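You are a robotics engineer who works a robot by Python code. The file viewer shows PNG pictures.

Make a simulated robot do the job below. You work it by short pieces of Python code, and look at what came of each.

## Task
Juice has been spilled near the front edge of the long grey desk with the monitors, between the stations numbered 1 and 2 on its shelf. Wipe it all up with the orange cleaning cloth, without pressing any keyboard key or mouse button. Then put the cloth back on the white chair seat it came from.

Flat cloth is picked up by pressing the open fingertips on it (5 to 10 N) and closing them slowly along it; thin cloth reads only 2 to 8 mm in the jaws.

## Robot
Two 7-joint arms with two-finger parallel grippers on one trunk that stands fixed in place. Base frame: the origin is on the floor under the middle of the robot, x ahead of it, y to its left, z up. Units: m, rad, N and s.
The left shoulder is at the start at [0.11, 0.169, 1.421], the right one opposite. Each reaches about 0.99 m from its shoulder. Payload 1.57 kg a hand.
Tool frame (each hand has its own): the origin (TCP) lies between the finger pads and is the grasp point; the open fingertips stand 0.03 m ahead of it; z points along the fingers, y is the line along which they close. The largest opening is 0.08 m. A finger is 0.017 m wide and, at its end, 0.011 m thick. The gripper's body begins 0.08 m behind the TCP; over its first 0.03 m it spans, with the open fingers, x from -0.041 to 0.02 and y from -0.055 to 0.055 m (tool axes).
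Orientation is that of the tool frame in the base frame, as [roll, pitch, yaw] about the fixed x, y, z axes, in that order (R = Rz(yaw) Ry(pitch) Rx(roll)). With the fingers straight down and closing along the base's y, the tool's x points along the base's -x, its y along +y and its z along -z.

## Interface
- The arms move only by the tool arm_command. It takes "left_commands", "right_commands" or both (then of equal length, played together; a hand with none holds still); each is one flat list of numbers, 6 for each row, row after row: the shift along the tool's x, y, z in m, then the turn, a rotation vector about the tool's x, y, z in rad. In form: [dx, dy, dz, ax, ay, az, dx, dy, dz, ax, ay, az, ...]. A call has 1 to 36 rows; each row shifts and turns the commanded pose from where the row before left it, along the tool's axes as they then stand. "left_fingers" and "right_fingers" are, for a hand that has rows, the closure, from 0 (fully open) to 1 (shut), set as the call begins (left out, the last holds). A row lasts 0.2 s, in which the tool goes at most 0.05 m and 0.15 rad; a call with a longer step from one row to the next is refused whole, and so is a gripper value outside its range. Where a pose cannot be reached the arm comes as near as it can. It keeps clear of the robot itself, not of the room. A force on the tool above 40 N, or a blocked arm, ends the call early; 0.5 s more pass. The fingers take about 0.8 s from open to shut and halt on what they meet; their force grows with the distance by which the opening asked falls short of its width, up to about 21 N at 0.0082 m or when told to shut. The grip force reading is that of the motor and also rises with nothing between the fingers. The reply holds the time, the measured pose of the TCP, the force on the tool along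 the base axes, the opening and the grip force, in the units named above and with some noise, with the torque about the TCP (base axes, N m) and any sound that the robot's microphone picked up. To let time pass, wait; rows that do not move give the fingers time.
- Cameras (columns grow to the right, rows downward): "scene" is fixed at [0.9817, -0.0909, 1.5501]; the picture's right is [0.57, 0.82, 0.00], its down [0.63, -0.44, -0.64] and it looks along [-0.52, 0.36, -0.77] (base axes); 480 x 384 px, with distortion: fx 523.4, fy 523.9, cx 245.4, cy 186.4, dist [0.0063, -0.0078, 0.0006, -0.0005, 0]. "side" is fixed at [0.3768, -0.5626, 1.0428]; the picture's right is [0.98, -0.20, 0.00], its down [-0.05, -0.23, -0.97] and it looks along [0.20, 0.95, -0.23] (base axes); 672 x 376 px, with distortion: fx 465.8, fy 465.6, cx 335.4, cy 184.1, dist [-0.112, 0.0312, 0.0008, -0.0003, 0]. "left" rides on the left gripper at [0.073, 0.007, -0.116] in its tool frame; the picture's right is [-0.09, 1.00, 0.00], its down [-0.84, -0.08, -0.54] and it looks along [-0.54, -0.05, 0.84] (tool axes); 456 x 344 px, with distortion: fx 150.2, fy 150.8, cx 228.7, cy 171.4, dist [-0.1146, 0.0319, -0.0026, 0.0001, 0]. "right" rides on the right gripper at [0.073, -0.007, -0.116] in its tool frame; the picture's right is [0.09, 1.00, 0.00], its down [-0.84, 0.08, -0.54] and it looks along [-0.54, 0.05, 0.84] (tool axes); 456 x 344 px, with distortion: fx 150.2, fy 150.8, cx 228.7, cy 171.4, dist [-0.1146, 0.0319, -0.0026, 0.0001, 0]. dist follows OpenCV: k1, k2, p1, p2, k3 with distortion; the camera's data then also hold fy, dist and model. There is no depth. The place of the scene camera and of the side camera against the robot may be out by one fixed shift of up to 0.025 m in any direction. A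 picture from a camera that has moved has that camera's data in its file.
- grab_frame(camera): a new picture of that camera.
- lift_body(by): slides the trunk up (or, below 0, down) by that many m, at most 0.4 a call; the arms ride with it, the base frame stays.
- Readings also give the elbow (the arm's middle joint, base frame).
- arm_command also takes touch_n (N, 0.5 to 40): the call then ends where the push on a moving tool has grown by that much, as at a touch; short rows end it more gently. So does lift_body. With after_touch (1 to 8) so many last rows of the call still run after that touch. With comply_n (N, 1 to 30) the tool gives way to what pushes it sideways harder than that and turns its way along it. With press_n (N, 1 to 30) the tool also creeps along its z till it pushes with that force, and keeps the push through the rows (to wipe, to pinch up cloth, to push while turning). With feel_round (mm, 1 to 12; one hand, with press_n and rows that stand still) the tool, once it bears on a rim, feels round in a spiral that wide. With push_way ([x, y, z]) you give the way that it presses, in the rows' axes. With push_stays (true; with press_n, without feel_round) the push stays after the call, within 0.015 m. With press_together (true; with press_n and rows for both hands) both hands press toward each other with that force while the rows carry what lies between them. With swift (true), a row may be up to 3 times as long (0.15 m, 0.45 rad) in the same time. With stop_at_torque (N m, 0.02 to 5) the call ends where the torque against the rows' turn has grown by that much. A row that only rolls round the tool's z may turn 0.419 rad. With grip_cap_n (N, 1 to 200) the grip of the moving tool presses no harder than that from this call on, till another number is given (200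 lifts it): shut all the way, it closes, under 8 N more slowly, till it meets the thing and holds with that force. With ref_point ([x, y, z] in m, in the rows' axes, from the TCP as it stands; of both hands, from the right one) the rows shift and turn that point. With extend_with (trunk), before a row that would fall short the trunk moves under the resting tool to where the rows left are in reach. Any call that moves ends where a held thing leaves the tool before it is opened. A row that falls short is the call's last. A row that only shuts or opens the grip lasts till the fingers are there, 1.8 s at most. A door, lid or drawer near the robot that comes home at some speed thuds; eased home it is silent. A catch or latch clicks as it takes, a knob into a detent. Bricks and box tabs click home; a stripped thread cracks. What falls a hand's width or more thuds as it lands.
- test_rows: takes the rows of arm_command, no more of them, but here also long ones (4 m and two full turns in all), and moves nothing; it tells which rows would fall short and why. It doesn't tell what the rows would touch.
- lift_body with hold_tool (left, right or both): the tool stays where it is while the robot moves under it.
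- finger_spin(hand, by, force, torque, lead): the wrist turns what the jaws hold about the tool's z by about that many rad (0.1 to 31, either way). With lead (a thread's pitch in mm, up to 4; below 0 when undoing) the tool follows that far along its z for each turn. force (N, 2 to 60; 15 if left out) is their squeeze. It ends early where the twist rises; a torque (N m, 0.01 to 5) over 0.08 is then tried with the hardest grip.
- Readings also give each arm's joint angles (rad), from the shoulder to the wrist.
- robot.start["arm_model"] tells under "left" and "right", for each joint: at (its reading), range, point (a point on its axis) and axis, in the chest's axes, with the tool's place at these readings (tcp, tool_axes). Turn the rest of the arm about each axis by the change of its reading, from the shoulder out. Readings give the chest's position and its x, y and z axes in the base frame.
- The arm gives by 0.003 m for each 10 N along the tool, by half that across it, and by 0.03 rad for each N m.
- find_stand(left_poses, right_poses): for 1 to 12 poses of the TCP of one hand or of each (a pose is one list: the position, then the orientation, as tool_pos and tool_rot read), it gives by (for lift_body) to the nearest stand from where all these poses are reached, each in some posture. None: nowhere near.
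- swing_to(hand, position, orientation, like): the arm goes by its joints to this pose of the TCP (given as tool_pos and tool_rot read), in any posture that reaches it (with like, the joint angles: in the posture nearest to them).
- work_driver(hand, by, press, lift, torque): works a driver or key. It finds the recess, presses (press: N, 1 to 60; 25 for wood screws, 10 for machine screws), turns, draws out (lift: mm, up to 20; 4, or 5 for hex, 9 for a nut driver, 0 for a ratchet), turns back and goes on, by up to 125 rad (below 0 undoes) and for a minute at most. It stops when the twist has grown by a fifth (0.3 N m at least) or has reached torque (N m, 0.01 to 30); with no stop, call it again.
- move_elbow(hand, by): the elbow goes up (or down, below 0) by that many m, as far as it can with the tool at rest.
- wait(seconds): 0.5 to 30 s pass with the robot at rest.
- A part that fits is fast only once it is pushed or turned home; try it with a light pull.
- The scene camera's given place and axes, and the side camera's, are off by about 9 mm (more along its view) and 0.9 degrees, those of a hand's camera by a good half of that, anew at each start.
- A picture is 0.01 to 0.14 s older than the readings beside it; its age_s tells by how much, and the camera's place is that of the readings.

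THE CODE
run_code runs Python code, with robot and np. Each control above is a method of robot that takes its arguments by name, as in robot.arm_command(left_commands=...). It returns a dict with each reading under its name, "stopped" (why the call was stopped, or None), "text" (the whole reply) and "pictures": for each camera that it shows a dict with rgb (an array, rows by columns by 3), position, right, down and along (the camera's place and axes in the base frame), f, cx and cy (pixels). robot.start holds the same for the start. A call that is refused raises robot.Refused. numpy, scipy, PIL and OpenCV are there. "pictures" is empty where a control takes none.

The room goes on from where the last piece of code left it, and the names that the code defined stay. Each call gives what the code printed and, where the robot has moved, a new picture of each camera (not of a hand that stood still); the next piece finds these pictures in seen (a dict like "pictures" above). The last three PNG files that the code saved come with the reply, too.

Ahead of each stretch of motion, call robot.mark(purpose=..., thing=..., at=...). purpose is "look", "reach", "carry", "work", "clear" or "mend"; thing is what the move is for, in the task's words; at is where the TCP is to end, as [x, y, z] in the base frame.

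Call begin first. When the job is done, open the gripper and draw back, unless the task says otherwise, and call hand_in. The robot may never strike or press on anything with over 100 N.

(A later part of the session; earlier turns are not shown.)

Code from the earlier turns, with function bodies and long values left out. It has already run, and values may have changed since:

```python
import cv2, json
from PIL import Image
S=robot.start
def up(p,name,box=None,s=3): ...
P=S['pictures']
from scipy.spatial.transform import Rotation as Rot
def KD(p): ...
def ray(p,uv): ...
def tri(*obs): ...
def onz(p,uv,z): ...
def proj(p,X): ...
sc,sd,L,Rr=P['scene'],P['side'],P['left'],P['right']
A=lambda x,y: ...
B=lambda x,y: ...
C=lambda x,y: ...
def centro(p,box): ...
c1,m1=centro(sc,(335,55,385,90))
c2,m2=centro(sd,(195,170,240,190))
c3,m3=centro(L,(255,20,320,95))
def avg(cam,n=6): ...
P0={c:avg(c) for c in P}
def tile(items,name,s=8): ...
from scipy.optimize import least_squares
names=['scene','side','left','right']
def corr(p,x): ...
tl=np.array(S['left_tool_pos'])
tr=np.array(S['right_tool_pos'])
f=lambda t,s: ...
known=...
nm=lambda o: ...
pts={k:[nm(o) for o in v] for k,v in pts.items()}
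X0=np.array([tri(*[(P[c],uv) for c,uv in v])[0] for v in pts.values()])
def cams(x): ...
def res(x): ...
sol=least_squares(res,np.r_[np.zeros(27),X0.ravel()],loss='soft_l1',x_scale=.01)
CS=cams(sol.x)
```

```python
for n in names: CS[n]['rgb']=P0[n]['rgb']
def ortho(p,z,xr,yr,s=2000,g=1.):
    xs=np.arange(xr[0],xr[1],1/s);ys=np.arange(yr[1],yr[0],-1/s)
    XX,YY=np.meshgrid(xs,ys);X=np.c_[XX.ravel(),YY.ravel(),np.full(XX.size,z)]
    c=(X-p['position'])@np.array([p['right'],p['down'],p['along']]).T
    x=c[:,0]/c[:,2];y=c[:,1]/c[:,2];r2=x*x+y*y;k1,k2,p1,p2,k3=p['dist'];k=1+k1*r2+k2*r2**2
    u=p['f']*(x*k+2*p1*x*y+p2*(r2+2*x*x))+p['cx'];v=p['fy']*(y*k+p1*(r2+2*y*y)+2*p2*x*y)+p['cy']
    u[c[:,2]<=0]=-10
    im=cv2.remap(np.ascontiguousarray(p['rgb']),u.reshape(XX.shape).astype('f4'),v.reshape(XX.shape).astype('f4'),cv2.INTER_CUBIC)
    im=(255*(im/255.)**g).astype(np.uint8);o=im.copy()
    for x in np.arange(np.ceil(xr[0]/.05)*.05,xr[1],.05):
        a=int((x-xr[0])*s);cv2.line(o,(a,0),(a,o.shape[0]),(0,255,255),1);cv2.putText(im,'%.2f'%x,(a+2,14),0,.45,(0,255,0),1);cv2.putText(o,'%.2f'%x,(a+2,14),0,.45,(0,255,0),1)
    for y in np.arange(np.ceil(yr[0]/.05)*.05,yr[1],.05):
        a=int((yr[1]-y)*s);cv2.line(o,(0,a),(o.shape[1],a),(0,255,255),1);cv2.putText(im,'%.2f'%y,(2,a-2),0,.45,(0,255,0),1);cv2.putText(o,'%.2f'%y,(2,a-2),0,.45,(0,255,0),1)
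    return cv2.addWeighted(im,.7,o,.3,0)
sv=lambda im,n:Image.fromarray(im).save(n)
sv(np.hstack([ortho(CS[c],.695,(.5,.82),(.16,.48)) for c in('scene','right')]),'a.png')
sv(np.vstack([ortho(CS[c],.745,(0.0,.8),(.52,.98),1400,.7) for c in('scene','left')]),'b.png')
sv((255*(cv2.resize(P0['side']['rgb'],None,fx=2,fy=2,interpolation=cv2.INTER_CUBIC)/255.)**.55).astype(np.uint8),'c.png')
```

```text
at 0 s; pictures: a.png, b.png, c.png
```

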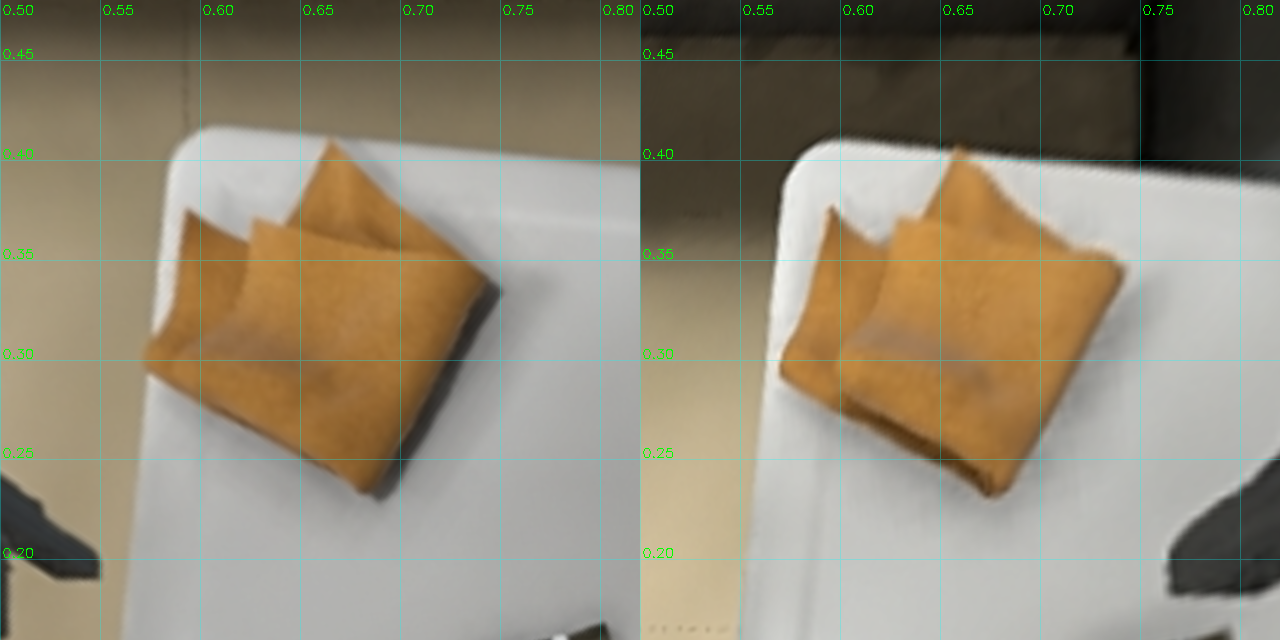

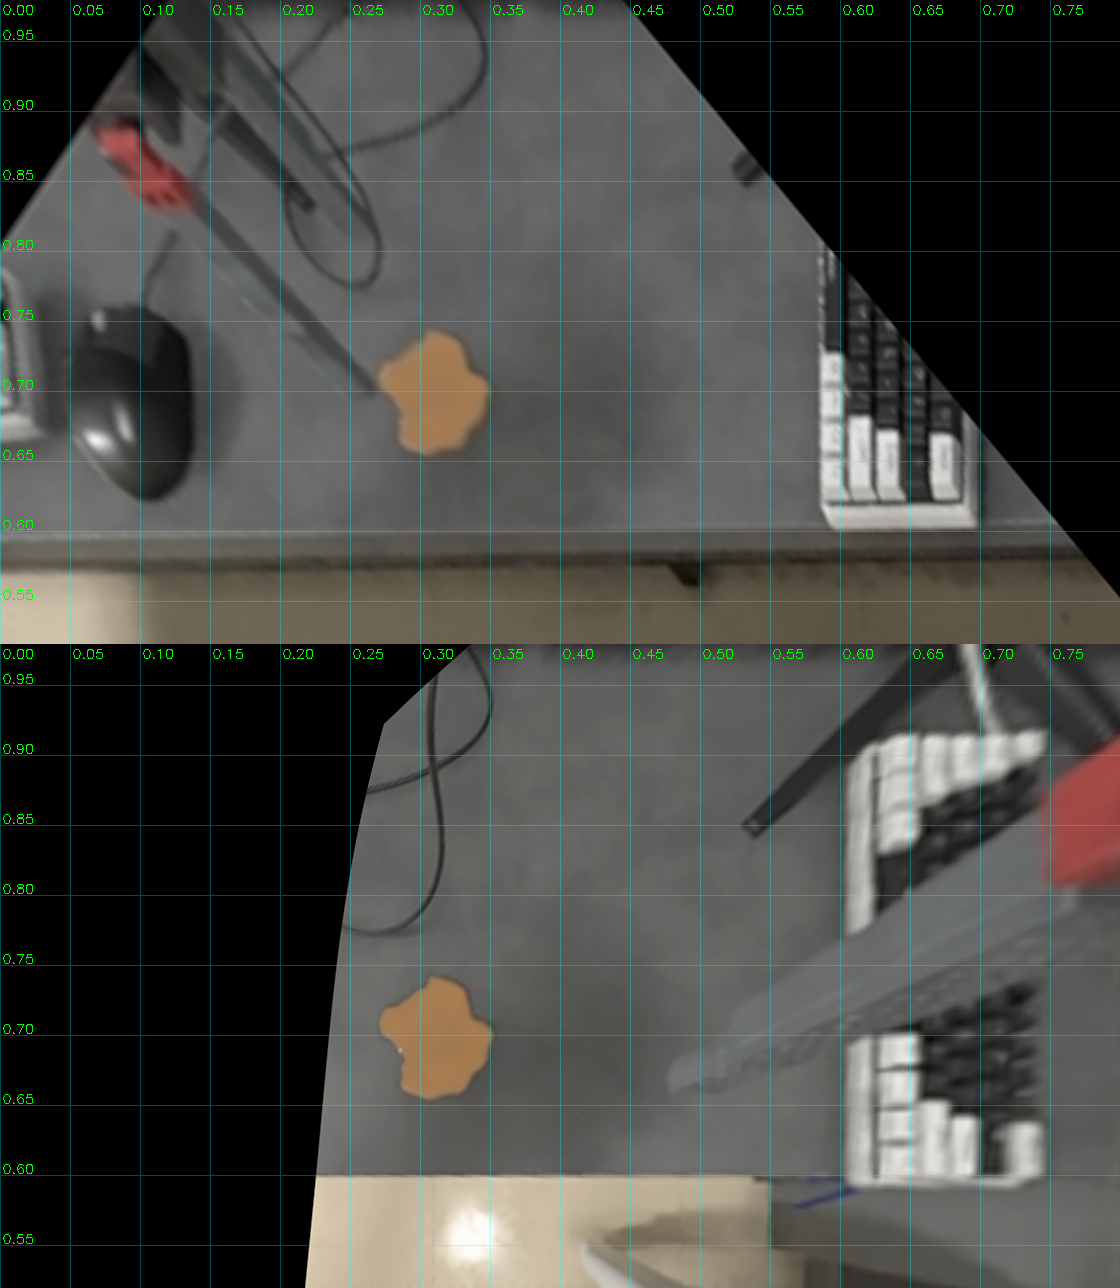

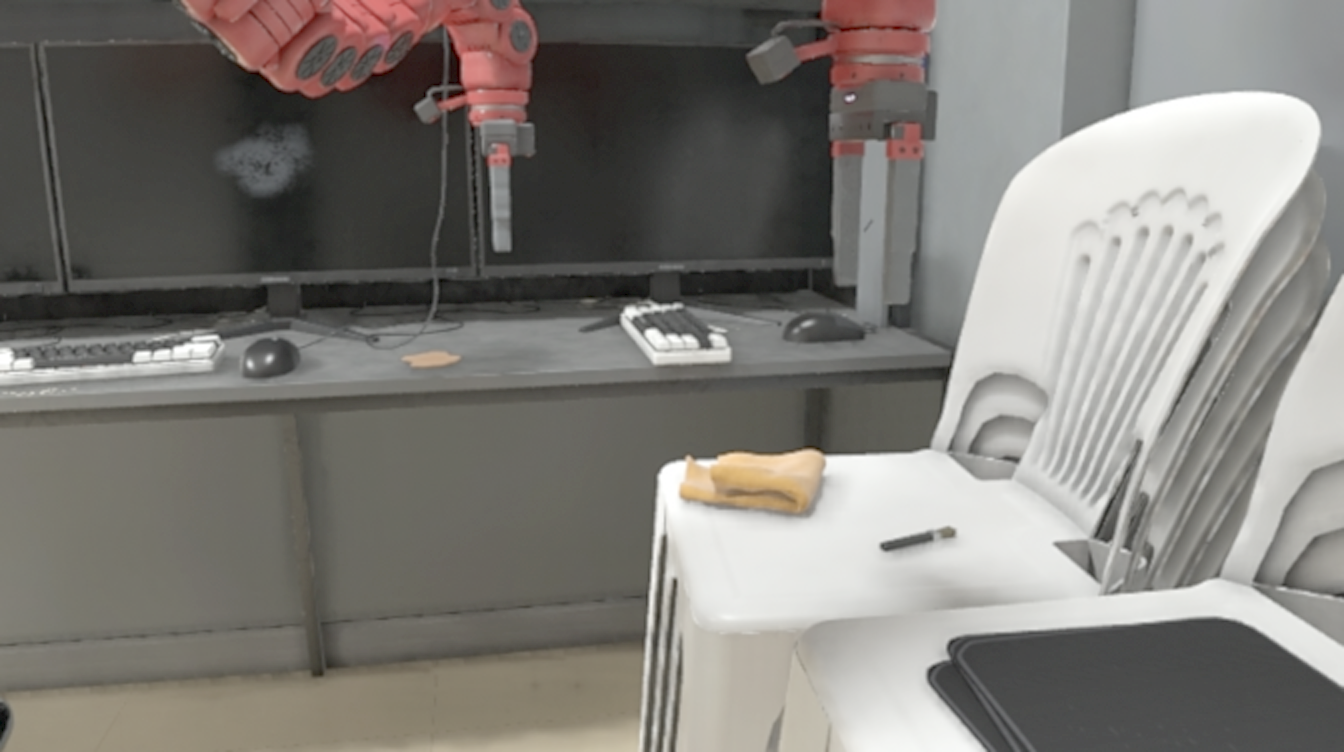

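```python
cs,cd,cl=CS['scene'],CS['side'],CS['left']
from scipy.interpolate import interp1d
lc=np.array([(1010,120),(1030,157),(1070,175),(1130,168),(1200,145),(1280,122),(1365,107)])/3
lc=interp1d(np.arange(len(lc)),lc,axis=0)(np.linspace(0,len(lc)-1,200))
for uv in [(390,347),(415,338),(430,318),(437,290),(433,255),(440,215),(444,160)]:
    best=min((tri((cd,np.array(uv)/2),(cl,q)) for q in lc),key=lambda t:t[1].sum());print(uv,best)
print('post',onz(cd,(872/2,328/2),.745),'monitor stand',onz(cd,(667/2,300/2),.76),onz(cd,(284/2,320/2),.76))
for y in(.8,.9,1.0):
    o,d=ray(cd,(447/2,30/2));print(o+d*(y-o[1])/d[1])
def Rdown(a): return Rot.from_euler('xyz',[np.pi,0,np.pi+a])
def pose(p,a): return list(map(float,p))+list(map(float,Rdown(a).as_euler('xyz')))
a0=np.radians(-30)
for ps in ([pose((.665,.31,.70),a0)],[pose((.31,.70,.775),0)],[pose((.665,.31,.695),a0),pose((.665,.31,.93),a0),pose((.42,.66,.93),0),pose((.24,.66,.77),0),pose((.24,.73,.77),0),pose((.42,.73,.77),0)]):
    print(robot.find_stand(left_poses=ps)['text'])
st=S
def cur(h='left'): return np.array(st[h+'_tool_pos']),Rot.from_euler('xyz',st[h+'_tool_rot'])
def rows_from(ps,Rs,p0,R0):
    out=[]
    for p,R in zip(ps,Rs):
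        out+=list(R0.inv().apply(np.array(p)-p0))+list((R0.inv()*R).as_rotvec());p0=np.array(p);R0=R
    return [float(v) for v in out]
print(robot.test_rows(left_commands=rows_from([(.665,.31,.85),(.665,.31,.78),(.665,.31,.70)],[Rdown(a0)]*3,*cur()))['text'])
```

```text
(390, 347) (array([0.2678, 0.7802, 0.7437]), array([0.0192, 0.0192]))
(415, 338) (array([0.2872, 0.7719, 0.7583]), array([0.002, 0.002]))
(430, 318) (array([0.3081, 0.7684, 0.7873]), array([0.0001, 0.0001]))
(437, 290) (array([0.3194, 0.782 , 0.825 ]), array([0., 0.]))
(433, 255) (array([0.3198, 0.7146, 0.8832]), array([0., 0.]))
(440, 215) (array([0.3289, 0.694 , 0.9382]), array([0.0035, 0.0035]))
(444, 160) (array([0.336 , 0.6328, 1.0107]), array([0.0068, 0.0068]))
post [0.9823 0.7735 0.745 ] monitor stand [0.6986 1.0015 0.76  ] [0.0702 0.9492 0.76  ]
[0.3487 0.8    1.1843]
[0.3462 0.9    1.1952]
[0.3438 1.     1.2061]
by: -0.3
by: -0.2
by: None
left hand would fall short: row 2, 3 (row 2: the arm can't take that pose from this posture; short by 0.02 m and 0.0 rad; the last pose is in reach with the trunk moved by -0.1 m; with extend_with the robot looks for a place from which the rows are in reach)
at 0 s; pictures: scene, side
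```

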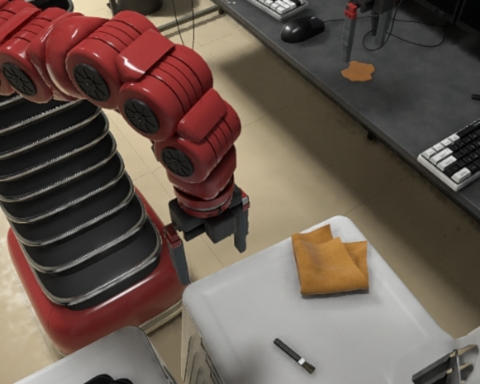

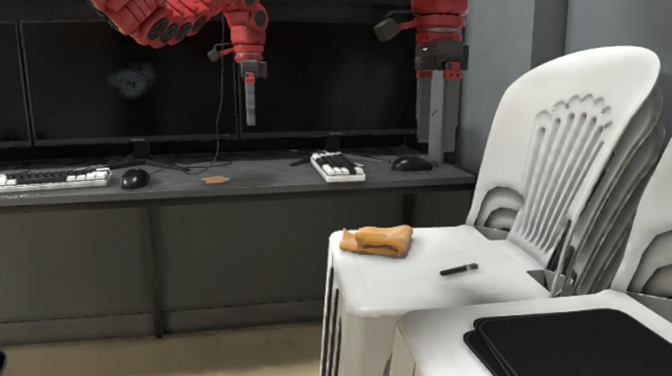

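```python
sdc=np.array([(375,346),(390,347),(415,338),(430,318),(437,290),(433,255),(440,215),(444,160),(447,30)])/2
sdc=interp1d(np.arange(len(sdc)),sdc,axis=0)(np.linspace(0,len(sdc)-1,300))
for uv in [(1135,324),(1200,305),(1250,250),(1285,180),(1300,100),(1325,5)]:
    q0=(330+(uv[0]-800)/8-.44,10+uv[1]/8-.44)
    print(uv,min((tri((cs,q0),(cd,q)) for q in sdc),key=lambda t:t[1].sum())[0],min((tri((cs,q0),(cl,q)) for q in lc),key=lambda t:t[1].sum())[0])
AM=S['arm_model']
def fk(q,h='left',allp=False):
    m=AM[h];R=Rot.identity();t=np.zeros(3);ps=[]
    for a,p,q0,qi in zip(m['axis'],m['point'],m['at'],q):
        p=np.array(p);ps.append(R.apply(p)+t)
        r=Rot.from_rotvec(np.array(a)*(qi-q0));t=t+R.apply(p-r.apply(p));R=R*r
    out=(R.apply(m['tcp'])+t,R*Rot.from_matrix(np.array(m['tool_axes']).T))
    return out+(np.array(ps),) if allp else out
ch=np.array(S['chest position'])+[0.002,0.001,-.005]
def ik(p,R,dz,q0=None,h='left'):
    m=AM[h];rg=np.array(m['range']);q0=np.array(m['at'] if q0 is None else q0);mid=rg.mean(1);w=(rg[:,1]-rg[:,0])/2
    def r(q):
        a,b=fk(q,h);return np.r_[(a+ch+[0,0,dz]-p)*100,(b*R.inv()).as_rotvec()*20,.05*((q-mid)/w)**4]
    s=least_squares(r,np.clip(q0,rg[:,0]+1e-3,rg[:,1]-1e-3),bounds=rg.T,max_nfev=60)
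    return s.x,np.linalg.norm(s.fun[:3])/100,np.linalg.norm(s.fun[3:6])/20
for dz in(0,-.1,-.15,-.2,-.25):
    print('dz',dz)
    for p,a in [((.665,.31,.70),a0),((.665,.31,.90),a0),((.5,.52,.90),a0),((.42,.69,.88),0),((.42,.69,.775),0),((.31,.70,.775),0),((.24,.66,.775),0)]:
        q,e,er=ik(np.array(p),Rdown(a),dz);print('  ',p,q.round(2),round(e,4),round(er,3))
```

```text
(1135, 324) [0.3045 0.7371 0.7865] [0.2888 0.7618 0.7684]
(1200, 305) [0.2994 0.7714 0.7762] [0.3014 0.7687 0.7785]
(1250, 250) [0.2446 0.8587 0.7294] [0.3148 0.7689 0.806 ]
(1285, 180) [0.2145 0.9067 0.7204] [0.3198 0.7703 0.8323]
(1300, 100) [0.3182 0.7703 0.8582] [0.32   0.7679 0.8601]
(1325, 5) [0.3202 0.7683 0.8905] [0.319  0.7699 0.8893]
dz 0
   (0.665, 0.31, 0.7) [ 0.03  0.24  0.11  0.19  0.14 -0.42 -0.7 ] 0.0592 0.221
   (0.665, 0.31, 0.9) [ 0.04  0.36  0.11  0.19  0.11 -0.6  -0.74] 0.0111 0.058
   (0.5, 0.52, 0.9) [ 0.1   0.37  0.43  0.11  0.35 -0.56 -1.39] 0.0 0.0
   (0.42, 0.69, 0.88) [ 0.83  0.35  0.11  0.19  0.11 -0.56 -1.  ] 0.0299 0.148
   (0.42, 0.69, 0.775) [ 0.82  0.28  0.11  0.19  0.13 -0.47 -0.98] 0.0519 0.221
   (0.31, 0.7, 0.775) [ 1.    0.28  0.11  0.19  0.13 -0.49 -1.16] 0.0311 0.139
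   (0.24, 0.66, 0.775) [ 1.11  0.27  0.11  0.19  0.15 -0.53 -1.26] 0.002 0.009
dz -0.1
   (0.665, 0.31, 0.7) [ 0.04  0.3   0.11  0.19  0.13 -0.51 -0.72] 0.0275 0.128
   (0.665, 0.31, 0.9) [ 0.04  0.43  0.12  0.19  0.07 -0.67 -0.75] 0.0054 0.029
   (0.5, 0.52, 0.9) [ 0.15  0.5   0.37  0.04  0.05 -0.56 -1.4 ] 0.0 0.0
   (0.42, 0.69, 0.88) [ 0.83  0.41  0.11  0.19  0.08 -0.63 -1.01] 0.0216 0.114
   (0.42, 0.69, 0.775) [ 0.83  0.35  0.11  0.19  0.11 -0.56 -1.  ] 0.0306 0.151
   (0.31, 0.7, 0.775) [ 1.01  0.35  0.11  0.19  0.11 -0.58 -1.18] 0.0116 0.059
   (0.24, 0.66, 0.775) [ 0.61  0.34  0.48  0.08  0.43 -0.52 -1.49] 0.0 0.0
dz -0.15
   (0.665, 0.31, 0.7) [ 0.04  0.33  0.11  0.19  0.12 -0.56 -0.73] 0.0178 0.088
   (0.665, 0.31, 0.9) [ 0.04  0.47  0.11  0.16  0.04 -0.68 -0.76] 0.0061 0.036
   (0.5, 0.52, 0.9) [ 0.19  0.54  0.33  0.03 -0.04 -0.59 -1.38] 0.0 0.0
   (0.42, 0.69, 0.88) [ 0.83  0.45  0.11  0.19  0.06 -0.67 -1.02] 0.0212 0.113
   (0.42, 0.69, 0.775) [ 0.83  0.38  0.11  0.19  0.09 -0.59 -1.01] 0.0248 0.128
   (0.31, 0.7, 0.775) [ 1.01  0.38  0.12  0.19  0.1  -0.62 -1.18] 0.0064 0.034
   (0.24, 0.66, 0.775) [ 0.63  0.25  0.59  0.27  0.88 -0.68 -1.16] 0.0 0.0
dz -0.2
   (0.665, 0.31, 0.7) [ 0.04  0.36  0.11  0.19  0.11 -0.6  -0.74] 0.0111 0.058
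   (0.665, 0.31, 0.9) [ 0.03  0.52  0.11  0.13  0.   -0.68 -0.77] 0.0095 0.061
   (0.5, 0.52, 0.9) [ 0.41  0.58  0.17  0.02 -0.06 -0.61 -1.29] 0.0 0.0
   (0.42, 0.69, 0.88) [ 0.82  0.48  0.11  0.18  0.03 -0.68 -1.03] 0.0225 0.127
   (0.42, 0.69, 0.775) [ 0.83  0.41  0.11  0.19  0.08 -0.63 -1.01] 0.0218 0.115
   (0.31, 0.7, 0.775) [ 1.01  0.41  0.12  0.19  0.08 -0.66 -1.19] 0.0036 0.019
   (0.24, 0.66, 0.775) [ 0.66  0.49  0.42  0.01  0.07 -0.52 -1.5 ] 0.0 0.0
dz -0.25
   (0.665, 0.31, 0.7) [ 0.04  0.39  0.12  0.19  0.09 -0.64 -0.74] 0.0071 0.038
   (0.665, 0.31, 0.9) [ 0.02  0.56  0.11  0.11 -0.03 -0.68 -0.77] 0.015 0.1
   (0.5, 0.52, 0.9) [ 0.53  0.6   0.09  0.06 -0.04 -0.68 -1.25] 0.0 0.0
   (0.42, 0.69, 0.88) [ 0.82  0.53  0.11  0.15 -0.   -0.68 -1.04] 0.0259 0.157
   (0.42, 0.69, 0.775) [ 0.83  0.44  0.11  0.19  0.06 -0.66 -1.02] 0.0211 0.113
   (0.31, 0.7, 0.775) [ 1.    0.45  0.11  0.17  0.05 -0.68 -1.2 ] 0.0031 0.018
   (0.24, 0.66, 0.775) [ 0.64  0.54  0.42  0.01 -0.04 -0.55 -1.49] 0.0 0.0
at 0 s; pictures: none, as the robot has not moved
```

```python
def Rt(a,t): # yaw a (deg); fingers lean by t (deg) toward heading a
    return Rot.from_euler('z',a,degrees=True)*Rot.from_euler('y',-t,degrees=True)*Rdown(0)
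print(Rt(90,12).as_matrix())
for a in (60,-30):
  for t in(10,15,20):
    ps=[(.655,.31,.85),(.655,.31,.76),(.655,.31,.70),(.655,.31,.90),(.43,.66,.90),(.43,.69,.775),(.31,.69,.775),(.24,.69,.775),(.31,.72,.775)]
    Rs=[Rt(a,t)]*4+[Rt(80,t)]*5
    print(a,t,robot.test_rows(left_commands=rows_from(ps,Rs,*cur()))['text'])
    pz=[list(map(float,p))+list(map(float,R.as_euler('xyz'))) for p,R in zip(ps,Rs)]
    print('   ',robot.find_stand(left_poses=pz)['text'],[robot.find_stand(left_poses=[q])['text'] for q in pz])
```

```text
[[-0.     -1.     -0.    ]
 [-0.9781  0.      0.2079]
 [-0.2079  0.     -0.9781]]
60 10 left hand would fall short: row 3, 6 (row 3: the arm can't take that pose from this posture; short by 0.029 m and 0.0 rad; another posture of the arm reaches the last pose; with extend_with the robot looks for a place from which the rows are in reach)
    by: -0.2 ['by: -0.1', 'by: -0.2', 'by: -0.2', 'by: 0.0', 'by: -0.1', 'by: -0.2', 'by: -0.1', 'by: -0.1', 'by: -0.2']
60 15 left hand would fall short: row 3 (row 3: the arm can't take that pose from this posture; short by 0.011 m and 0.0 rad; another posture of the arm reaches the last pose; with extend_with the robot looks for a place from which the rows are in reach)
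    by: -0.2 ['by: -0.1', 'by: -0.2', 'by: -0.2', 'by: 0.0', 'by: 0.0', 'by: -0.2', 'by: -0.1', 'by: -0.1', 'by: -0.2']
60 20 every row is in reach
    by: -0.1 ['by: -0.1', 'by: -0.2', 'by: -0.2', 'by: 0.0', 'by: 0.0', 'by: -0.2', 'by: -0.1', 'by: -0.1', 'by: -0.1']
-30 10 left hand would fall short: row 3, 6 (row 3: the arm can't take that pose from this posture; short by 0.029 m and 0.0 rad; another posture of the arm reaches the last pose; with extend_with the robot looks for a place from which the rows are in reach)
    by: -0.2 ['by: -0.1', 'by: -0.2', 'by: -0.2', 'by: 0.0', 'by: -0.1', 'by: -0.2', 'by: -0.1', 'by: -0.1', 'by: -0.2']
-30 15 left hand would fall short: row 3 (row 3: the arm can't take that pose from this posture; short by 0.011 m and 0.0 rad; another posture of the arm reaches the last pose; with extend_with the robot looks for a place from which the rows are in reach)
    by: -0.2 ['by: -0.1', 'by: -0.2', 'by: -0.2', 'by: 0.0', 'by: 0.0', 'by: -0.2', 'by: -0.1', 'by: -0.1', 'by: -0.2']
-30 20 every row is in reach
    by: -0.1 ['by: -0.1', 'by: -0.2', 'by: -0.2', 'by: 0.0', 'by: 0.0', 'by: -0.2', 'by: -0.1', 'by: -0.1', 'by: -0.1']
at 0 s; pictures: scene, side
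```

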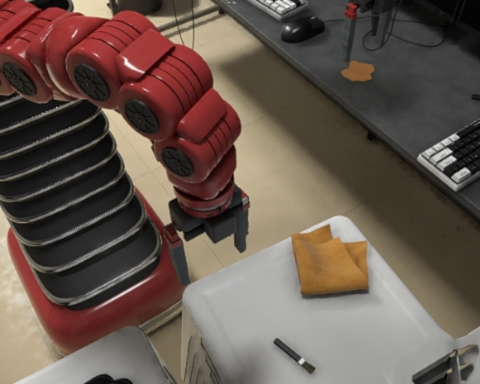

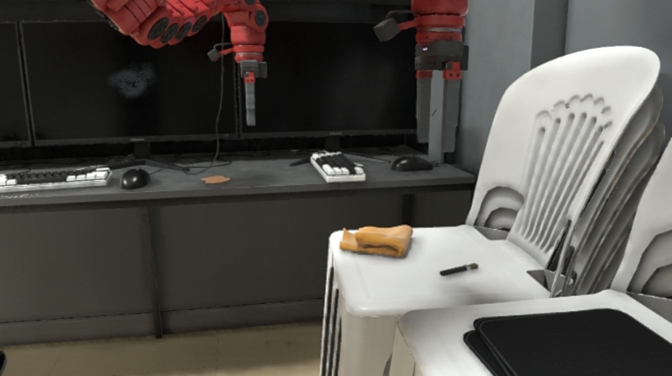

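```python
cr=CS['right']
X,e=tri((cs,(405/3,982/3)),(cd,(808/2,628/2)),(cr,(510/3,200/3)));print(X,e)
for uv in[(527,240),(524,350),(520,440),(450,330)]:print(onz(cr,np.array(uv)/3,X[2]))
for uv in[(440,1005),(525,1150)]:print(onz(cs,np.array(uv)/3,X[2]))
print('seat back',onz(cr,(715/3,595/3),.675),onz(cr,(945/3,585/3),.675))
```

```text
[ 0.5807 -0.0459  0.721 ] [0.0034 0.0019 0.0046]
[ 0.5992 -0.0368  0.721 ]
[ 0.6729 -0.0442  0.721 ]
[ 0.7462 -0.054   0.721 ]
[ 0.6616 -0.0992  0.721 ]
[ 0.6076 -0.0357  0.721 ]
[ 0.7033 -0.0361  0.721 ]
seat back [0.9424 0.1351 0.675 ] [0.9076 0.4071 0.675 ]
at 0 s; pictures: none, as the robot has not moved
```

```python
from scipy.spatial.transform import Slerp
from scipy.interpolate import CubicSpline
from math import comb
def bez(cp,n=400):
    cp=np.array(cp,float);k=len(cp)-1;t=np.linspace(0,1,n)[:,None]
    return sum(comb(k,i)*t**i*(1-t)**(k-i)*cp[i] for i in range(k+1))
def prof(n,ramp=3):
    w=np.ones(n)
    for i in range(n): w[i]=min(1,(i+1)/(ramp+.5),(n-i)/(ramp+.5))
    return np.cumsum(w)/w.sum()
def plan(curve,R1,step=.04,astep=.12,p0=None,R0=None,ramp=3):
    if p0 is None:p0,R0=cur()
    s=np.r_[0,np.cumsum(np.linalg.norm(np.diff(curve,axis=0),axis=1))];ang=(R0.inv()*R1).magnitude()
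    for n in range(1,200):
        u=prof(n,ramp);m=np.diff(np.r_[0,u]).max()
        if m*s[-1]<=step and m*ang<=astep:break
    u=np.clip(u,0,1)
    ps=np.array([np.interp(u*s[-1],s,curve[:,i]) for i in range(3)]).T
    Rs=Slerp([0,1],Rot.concatenate([R0,R1]))(u)
    return rows_from(ps,Rs,p0,R0)
def show(r):
    p,R=cur();print('t',r['t'],'stop',r['stopped'],'tcp',p,'tip',p+R.apply([0,0,.03]),'rot',r['left_tool_rot'],'F',r['left_ft_force'],'gap',r['left_finger_gap'],r['left_gripper_force'],'q',r['left_joint angles'],'R',r['right_tool_pos'])
def cmd(rows,**k):
    global st
    st=robot.arm_command(left_commands=rows,**k);show(st);return st
tcp=lambda tip,R:np.array(tip)-R.apply([0,0,.03])
Rg=Rt(60,12);tipg=np.array([.664,.307,.68])
hov=tcp([.664,.307,.915],Rg)
rows=plan(bez([cur()[0],hov]),Rg);print(len(rows)//6)
t=robot.test_rows(left_commands=rows)['text'];print(t)
if 'every row' in t:
    robot.mark(purpose='reach',thing='orange cleaning cloth',at=tcp(tipg,Rg).tolist())
    cmd(rows,left_fingers=.12)
    st=robot.lift_body(by=-.15);show(st)
```

```text
13
every row is in reach
t 3.4 stop None tcp [0.6609 0.3008 0.9436] tip [0.664  0.3062 0.9143] rot [3.138, 0.21, -2.101] F [0.2, -0.8, -0.3] gap 0.0701 0.1 q [-0.52, 0.3, 0.525, 0.225, 0.461, -0.625, 0.86] R [0.6626, 0.0698, 0.9547]
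t 5.9 stop None tcp [0.6613 0.301  0.794 ] tip [0.6644 0.3065 0.7647] rot [3.138, 0.212, -2.101] F [0.1, -0.7, -0.4] gap 0.0701 0.1 q [-0.517, 0.3, 0.524, 0.227, 0.459, -0.627, 0.862] R [0.6627, 0.0697, 0.805]
at 6 s; pictures: scene, right, left, side
```

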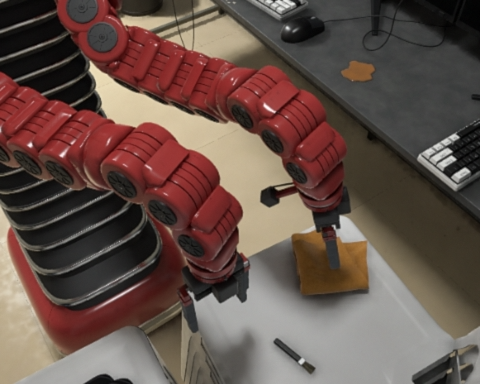

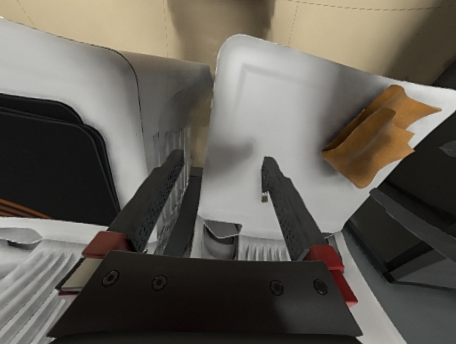

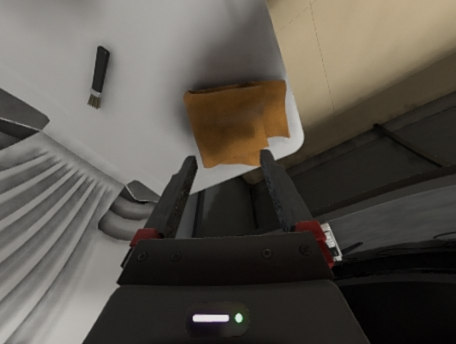

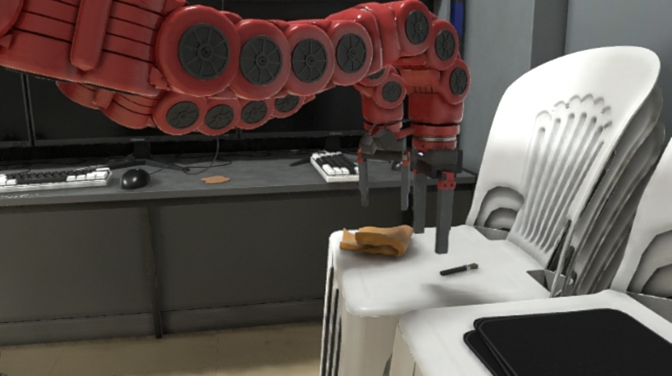

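```python
def cal(p,n):
    i=names.index(n);x=sol.x[6*i:6*i+6].copy()
    if i<2:x[:3]+=sol.x[24:27]
    else:
        D=cur(n)[1]*Rot.from_euler('xyz',S[n+'_tool_rot']).inv();x=np.r_[D.apply(x[:3]),D.apply(x[3:])]
    return corr(p,x)
ims=[]
for n in('left','right'):
    im=ortho(cal(avg(n),n),.697,(.5,.82),(.16,.48),g=.7)
    for s in(-1,1):
        q=np.array([tipg+Rg.apply([a,s*b,0]) for a,b in[(-.0085,.035),(.0085,.035),(.0085,.046),(-.0085,.046)]])
        cv2.polylines(im,[np.c_[(q[:,0]-.5)*2000,(.48-q[:,1])*2000].astype(np.int32)],True,(255,0,0),2)
    ims.append(im)
sv(np.hstack(ims),'a.png')
print(robot.test_rows(left_commands=rows_from([tcp([.664,.307,.665],Rg)],[Rg],*cur()))['text'])
```

```text
every row is in reach
at 6 s; pictures: scene, side, a.png
```

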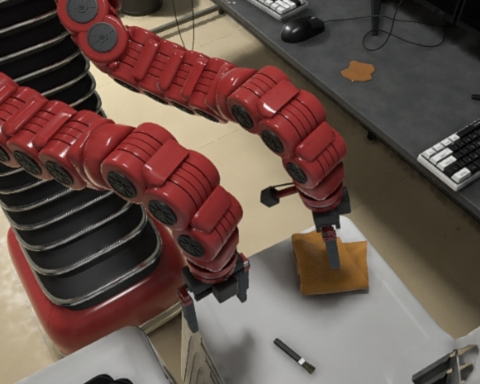

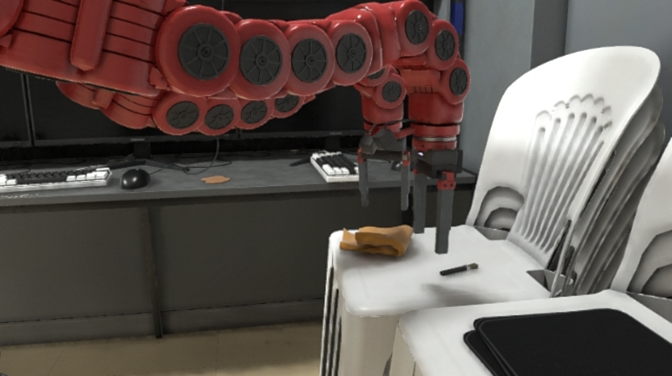

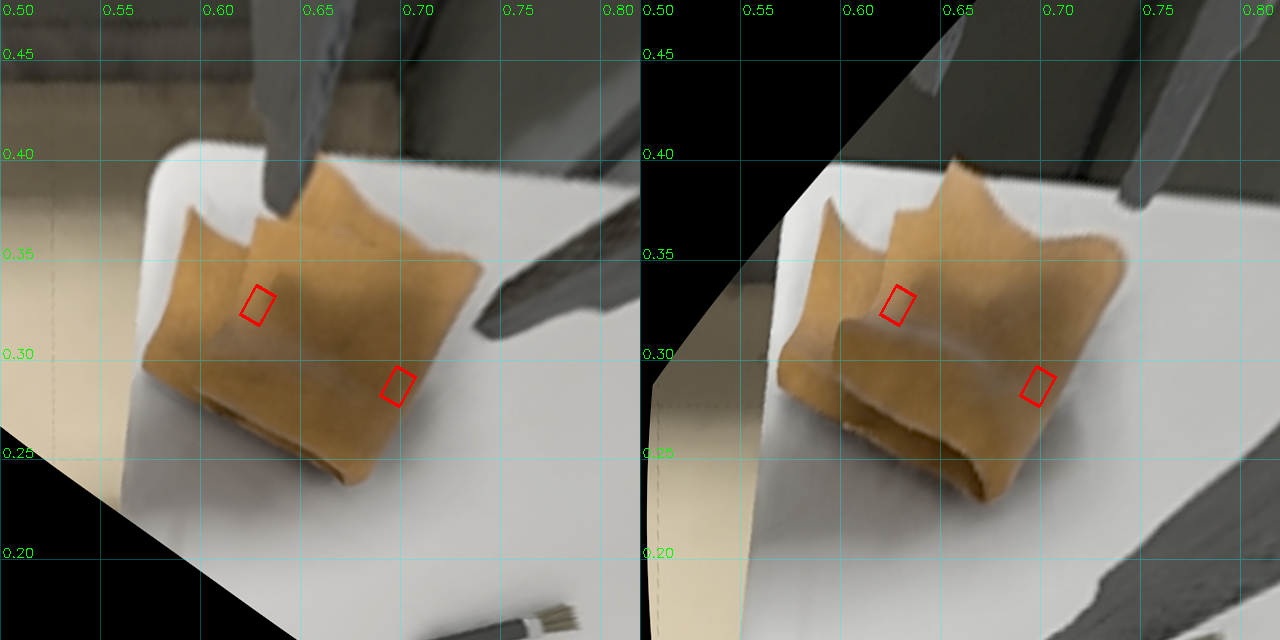

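```python
robot.mark(purpose='reach',thing='orange cleaning cloth',at=tcp(tipg,Rg).tolist())
cmd(plan(bez([cur()[0],tcp([.663,.307,.712],Rg)]),Rg,step=.02,ramp=1),left_fingers=.17)
cmd(plan(bez([cur()[0],tcp([.663,.307,.664],Rg)]),Rg,step=.003,ramp=0),touch_n=4)
print(st['text'])
```

```text
t 8.1 stop None tcp [0.6588 0.2999 0.7435] tip [0.662  0.3052 0.7142] rot [-3.137, 0.209, -2.09] F [0.3, -0.1, -0.2] gap 0.0658 0.0 q [-0.515, 0.279, 0.497, 0.204, 0.463, -0.578, 0.885] R [0.6632, 0.0695, 0.8048]
t 10.4 stop stopped in row 9 (left hand): the force on the tool changed by as much as was asked; the commanded pose now lies on the row's line, as far along as the tool got tcp [0.6592 0.3016 0.724 ] tip [0.6624 0.3068 0.6946] rot [-3.136, 0.206, -2.093] F [-0.6, 0.8, 3.6] gap 0.0657 0.0 q [-0.508, 0.284, 0.476, 0.183, 0.426, -0.552, 0.864] R [0.6631, 0.0695, 0.8048]
t: 10.4
left_tool_pos: [0.6592, 0.3016, 0.724]
left_tool_rot: [-3.136, 0.206, -2.093]
left_ft_force: [-0.6, 0.8, 3.6]
left_ft_torque: [0.0, -0.02, 0.02]
left_finger_gap: 0.0657
left_gripper_force: 0.0
left_joint angles: [-0.508, 0.284, 0.476, 0.183, 0.426, -0.552, 0.864]
left_elbow: [0.4401, 0.2167, 0.9728]
right_tool_pos: [0.6631, 0.0695, 0.8048]
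right_tool_rot: [-3.14, 0.0, 3.14]
right_ft_force: [-0.6, -0.4, 0.0]
right_ft_torque: [0.02, -0.01, 0.02]
right_finger_gap: 0.08
right_gripper_force: 0.1
right_joint angles: [-0.229, 0.436, -0.127, 0.134, -0.068, -0.618, 0.457]
right_elbow: [0.4837, -0.0192, 1.0597]
left joints allow a turn about the tool's z of: [3.84, -2.269]
trunk travel left (down, up): [-0.586, 0.304]
chest position: [0.0039, 0.0005, 1.1867]
chest axes: [[1.0, 0.0, -0.0031], [0.0, 1.0, -0.0006], [0.0031, 0.0006, 1.0]]
stopped in row 9 (left hand): the force on the tool changed by as much as was asked; the commanded pose now lies on the row's line, as far along as the tool got
at 10 s; pictures: scene, left, side
```

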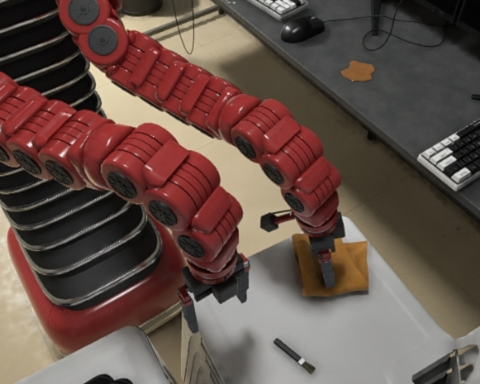

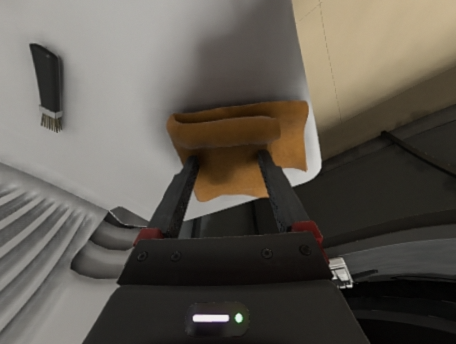

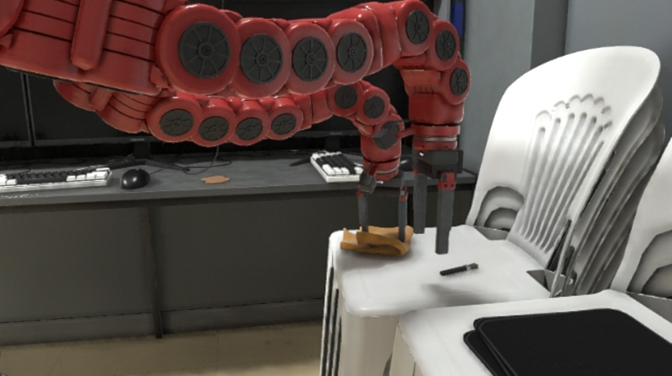

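```python
dn=lambda: cur()[1].inv().apply([0,0,-1]).tolist()
cmd([0.]*6*5,press_n=8,push_way=dn())
for c in(.33,.5,.66,.82,1.0):
    cmd([0.]*6*(2 if c<1 else 3),press_n=8,push_way=dn(),left_fingers=c)
def pics(boxes,s=5):
    tile([(avg(n,3),b) for n,b in boxes],'a.png',s)
pics([('left',(150,70,330,230)),('side',(320,170,450,280))])
```

```text
t 11.8 stop None tcp [0.6607 0.3014 0.7216] tip [0.6639 0.3066 0.6922] rot [-3.135, 0.207, -2.092] F [-0.1, 0.2, 6.4] gap 0.066 0.0 q [-0.508, 0.284, 0.473, 0.182, 0.422, -0.548, 0.864] R [0.6628, 0.0693, 0.805]
t 12.6 stop None tcp [0.6609 0.3011 0.7212] tip [0.6641 0.3065 0.6919] rot [-3.138, 0.211, -2.092] F [0.6, 0.1, 6.3] gap 0.0518 1.0 q [-0.51, 0.283, 0.473, 0.182, 0.417, -0.546, 0.866] R [0.6629, 0.0693, 0.8049]
t 13.6 stop None tcp [0.6598 0.3007 0.721 ] tip [0.663  0.3058 0.6916] rot [-3.132, 0.201, -2.092] F [1.2, -0.4, 7.2] gap 0.04 1.5 q [-0.504, 0.284, 0.473, 0.18, 0.424, -0.546, 0.859] R [0.6629, 0.0692, 0.805]
t 14.6 stop None tcp [0.6598 0.3006 0.7211] tip [0.663  0.3059 0.6917] rot [-3.136, 0.207, -2.092] F [0.4, 0.2, 8.1] gap 0.028 3.9 q [-0.508, 0.283, 0.473, 0.182, 0.424, -0.546, 0.864] R [0.6629, 0.0693, 0.805]
t 16.1 stop None tcp [0.6599 0.3005 0.7212] tip [0.6631 0.3058 0.6918] rot [-3.138, 0.207, -2.095] F [-0.4, -0.3, 9.5] gap 0.0199 13.8 q [-0.506, 0.286, 0.471, 0.178, 0.414, -0.546, 0.857] R [0.6624, 0.0687, 0.8043]
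t 16.9 stop None tcp [0.6599 0.3006 0.7215] tip [0.6632 0.3059 0.6922] rot [-3.136, 0.209, -2.095] F [-0.7, 0.1, 8.4] gap 0.0191 19.0 q [-0.506, 0.284, 0.473, 0.18, 0.419, -0.546, 0.859] R [0.6624, 0.0688, 0.8043]
at 17 s; pictures: scene, left, side, a.png
```

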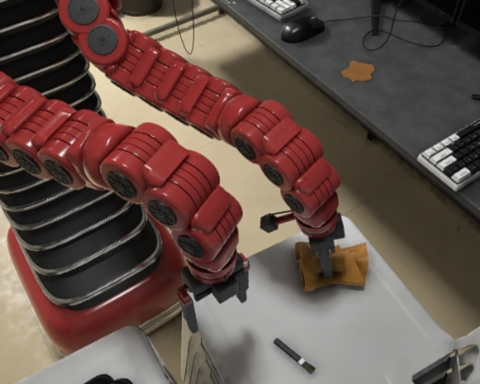

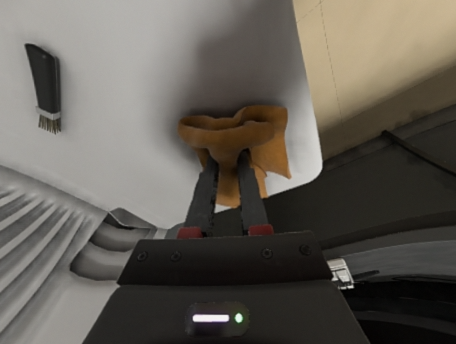

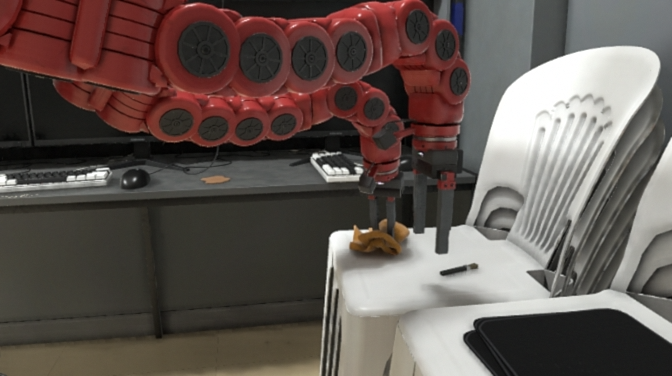

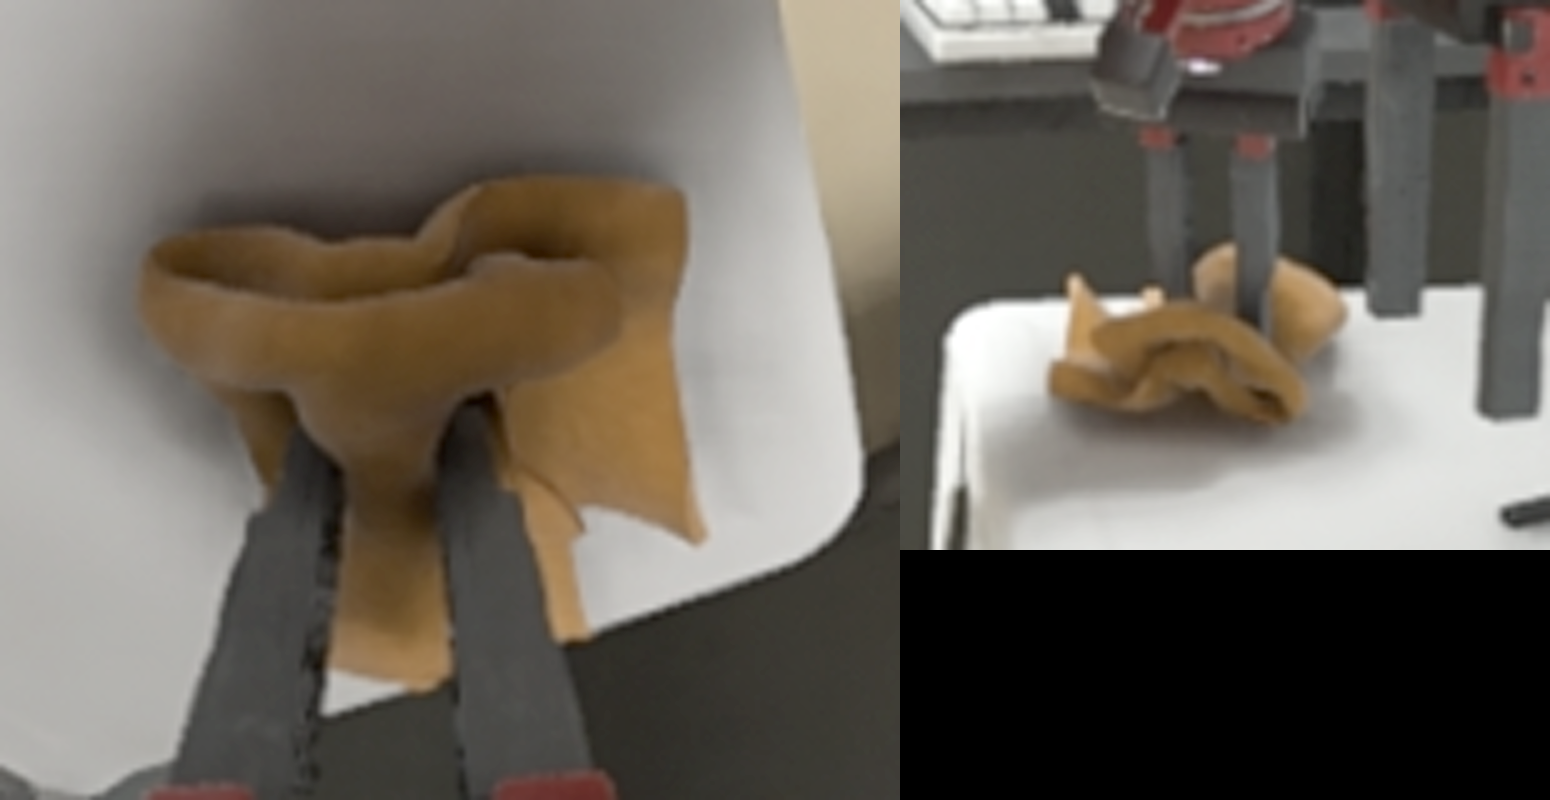

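```python
pg,Rg_meas=cur()
e=tcp([.635,.325,.83],Rg)
robot.mark(purpose='carry',thing='orange cleaning cloth',at=e.tolist())
cmd(plan(bez([pg,pg+[0,0,.10],e]),Rg,step=.022))
pics([('left',(150,70,330,230)),('side',(300,110,430,280))])
```

```text
t 22.0 stop None tcp [0.6359 0.3189 0.8566] tip [0.6378 0.3247 0.8272] rot [3.102, 0.2, -2.091] F [0.1, 0.8, 0.4] gap 0.0182 16.5 q [-0.641, 0.332, 0.651, 0.223, 0.485, -0.686, 0.768] R [0.6626, 0.0704, 0.8054]
at 22 s; pictures: scene, left, side, a.png
```

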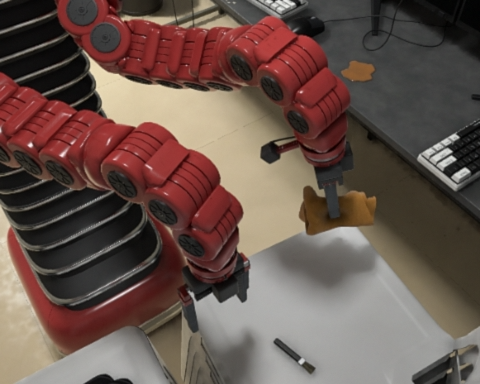

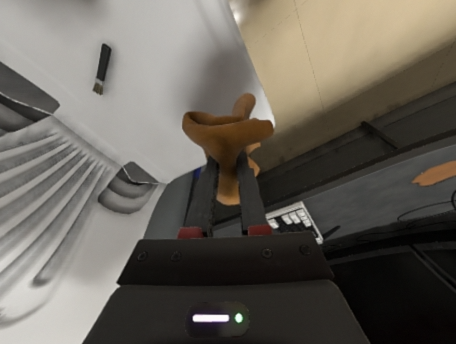

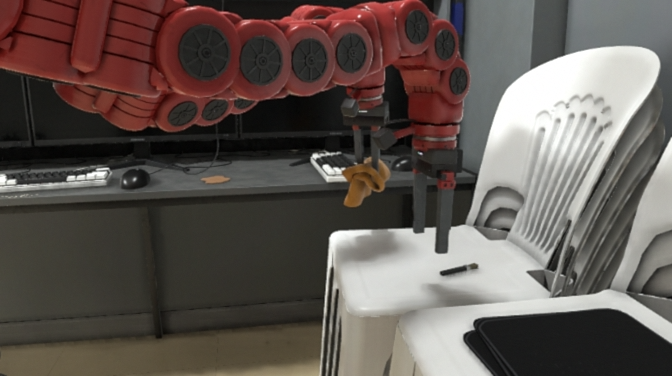

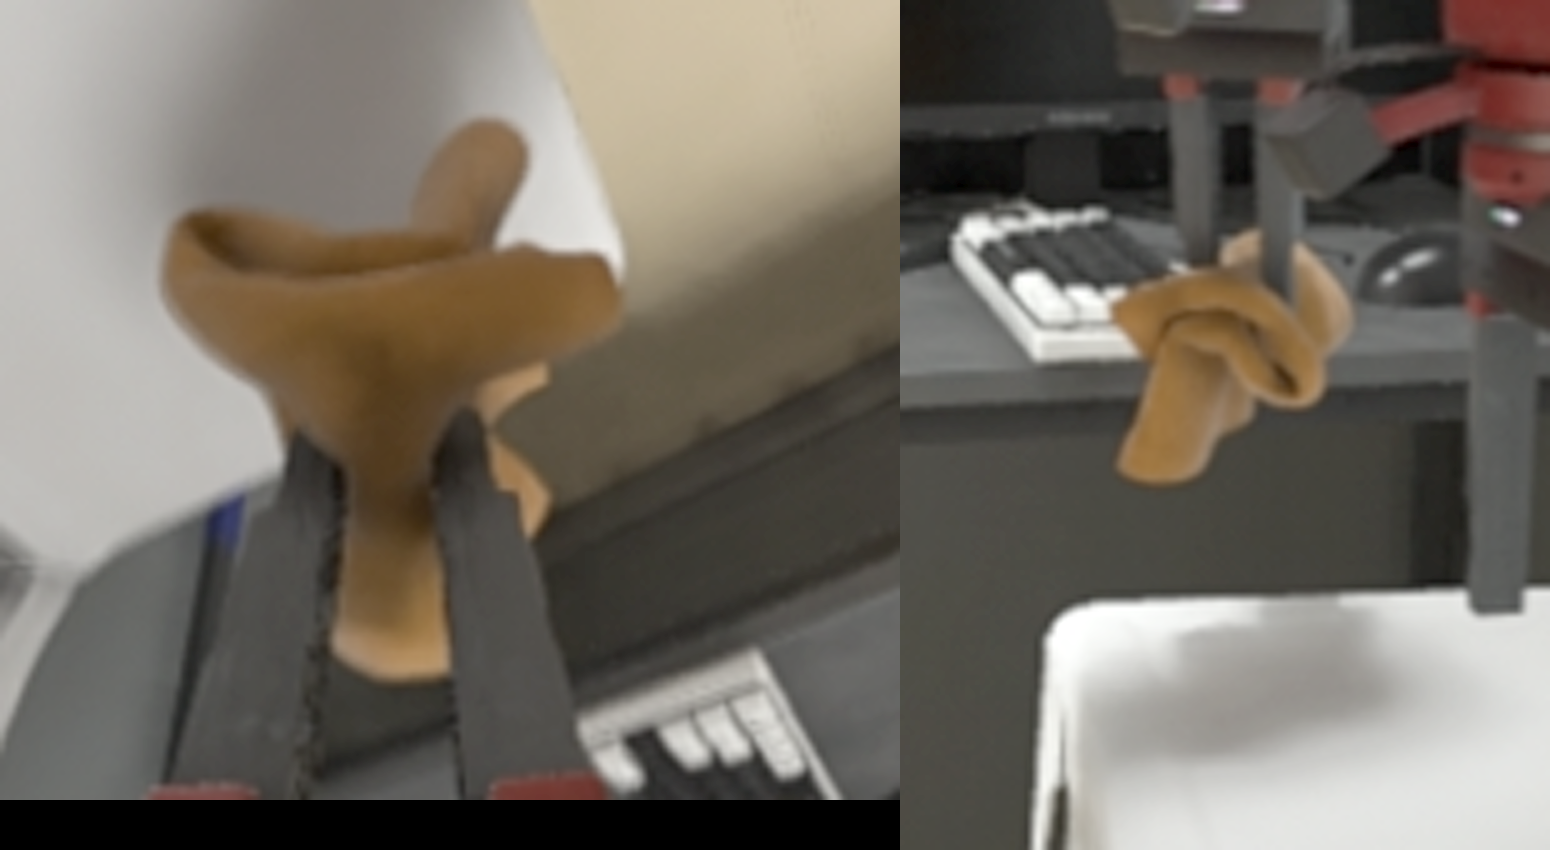

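```python
print(st['text'])
pl=cal(avg('left',3),'left')
print('flap',tri((cd,(300+(1160-900)/5,110+483/5)),(pl,(150+485/5,70+122/5))))
Rw=Rt(88,12)
pc,Rc=e,Rg
e2=tcp([.215,.69,.835],Rw)
curve=bez([pc,[.52,.50,.875],[.34,.62,.875],e2])
rows=plan(curve,Rw,step=.04,p0=pc,R0=Rc);print(len(rows)//6)
print(robot.test_rows(left_commands=rows+rows_from([tcp(q,Rw) for q in[(.26,.695,.755),(.33,.695,.755),(.40,.695,.755),(.39,.725,.755),(.25,.725,.755),(.25,.665,.755),(.40,.665,.755)]],[Rw]*7,e2,Rw))['text'])
q=st['left_joint angles']
for u in np.linspace(0,1,8):
    q,a,b=ik(curve[int(u*399)],Rt(60+28*u,12),-.15,q);print(q.round(2),round(a,4),round(b,3))
```

```text
t: 22.0
left_tool_pos: [0.6359, 0.3189, 0.8566]
left_tool_rot: [3.102, 0.2, -2.091]
left_ft_force: [0.1, 0.8, 0.4]
left_ft_torque: [0.0, -0.06, -0.07]
left_finger_gap: 0.0182
left_gripper_force: 16.5
left_joint angles: [-0.641, 0.332, 0.651, 0.223, 0.485, -0.686, 0.768]
left_elbow: [0.434, 0.2269, 1.0482]
right_tool_pos: [0.6626, 0.0704, 0.8054]
right_tool_rot: [-3.135, -0.006, 3.141]
right_ft_force: [-0.1, 0.3, -1.1]
right_ft_torque: [-0.01, -0.02, 0.05]
right_finger_gap: 0.08
right_gripper_force: 0.1
right_joint angles: [-0.192, 0.447, -0.154, 0.129, -0.075, -0.623, 0.473]
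right_elbow: [0.4882, -0.0175, 1.0541]
left joints allow a turn about the tool's z of: [3.665, -2.269]
trunk travel left (down, up): [-0.586, 0.304]
chest position: [0.003, 0.0003, 1.1742]
chest axes: [[1.0, 0.0, -0.0033], [0.0, 1.0, -0.0007], [0.0033, 0.0007, 1.0]]
flap (array([0.5894, 0.2989, 0.7686]), array([0.0048, 0.0048]))
17
left hand would fall short: row 6, 7, 8, 9, 10, 11, 12, 13, 14, 15 (row 6: joint 3, 6 at its end (1 is at the shoulder); short by 0.029 m and 0.035 rad; another posture of the arm reaches the last pose; with extend_with the robot looks for a place from which the rows are in reach)
[-0.53  0.49  0.47  0.05 -0.05 -0.51  0.64] 0.0 0.0
[-0.26  0.56  0.39 -0.05 -0.2  -0.43  0.64] 0.0 0.0
[-0.06  0.59  0.37 -0.1  -0.25 -0.39  0.58] 0.0 0.0
[ 0.22  0.6   0.3  -0.13 -0.26 -0.36  0.53] 0.0 0.0
[ 0.51  0.61  0.22 -0.15 -0.22 -0.34  0.47] 0.0 0.0
[ 0.85  0.6   0.1  -0.15 -0.14 -0.34  0.41] 0.0 0.0
[ 1.13  0.59  0.01 -0.12 -0.08 -0.36  0.35] 0.0 0.0
[ 1.48  0.56 -0.14 -0.08 -0.04 -0.4   0.35] 0.0 0.0
at 23 s; pictures: scene, side
```

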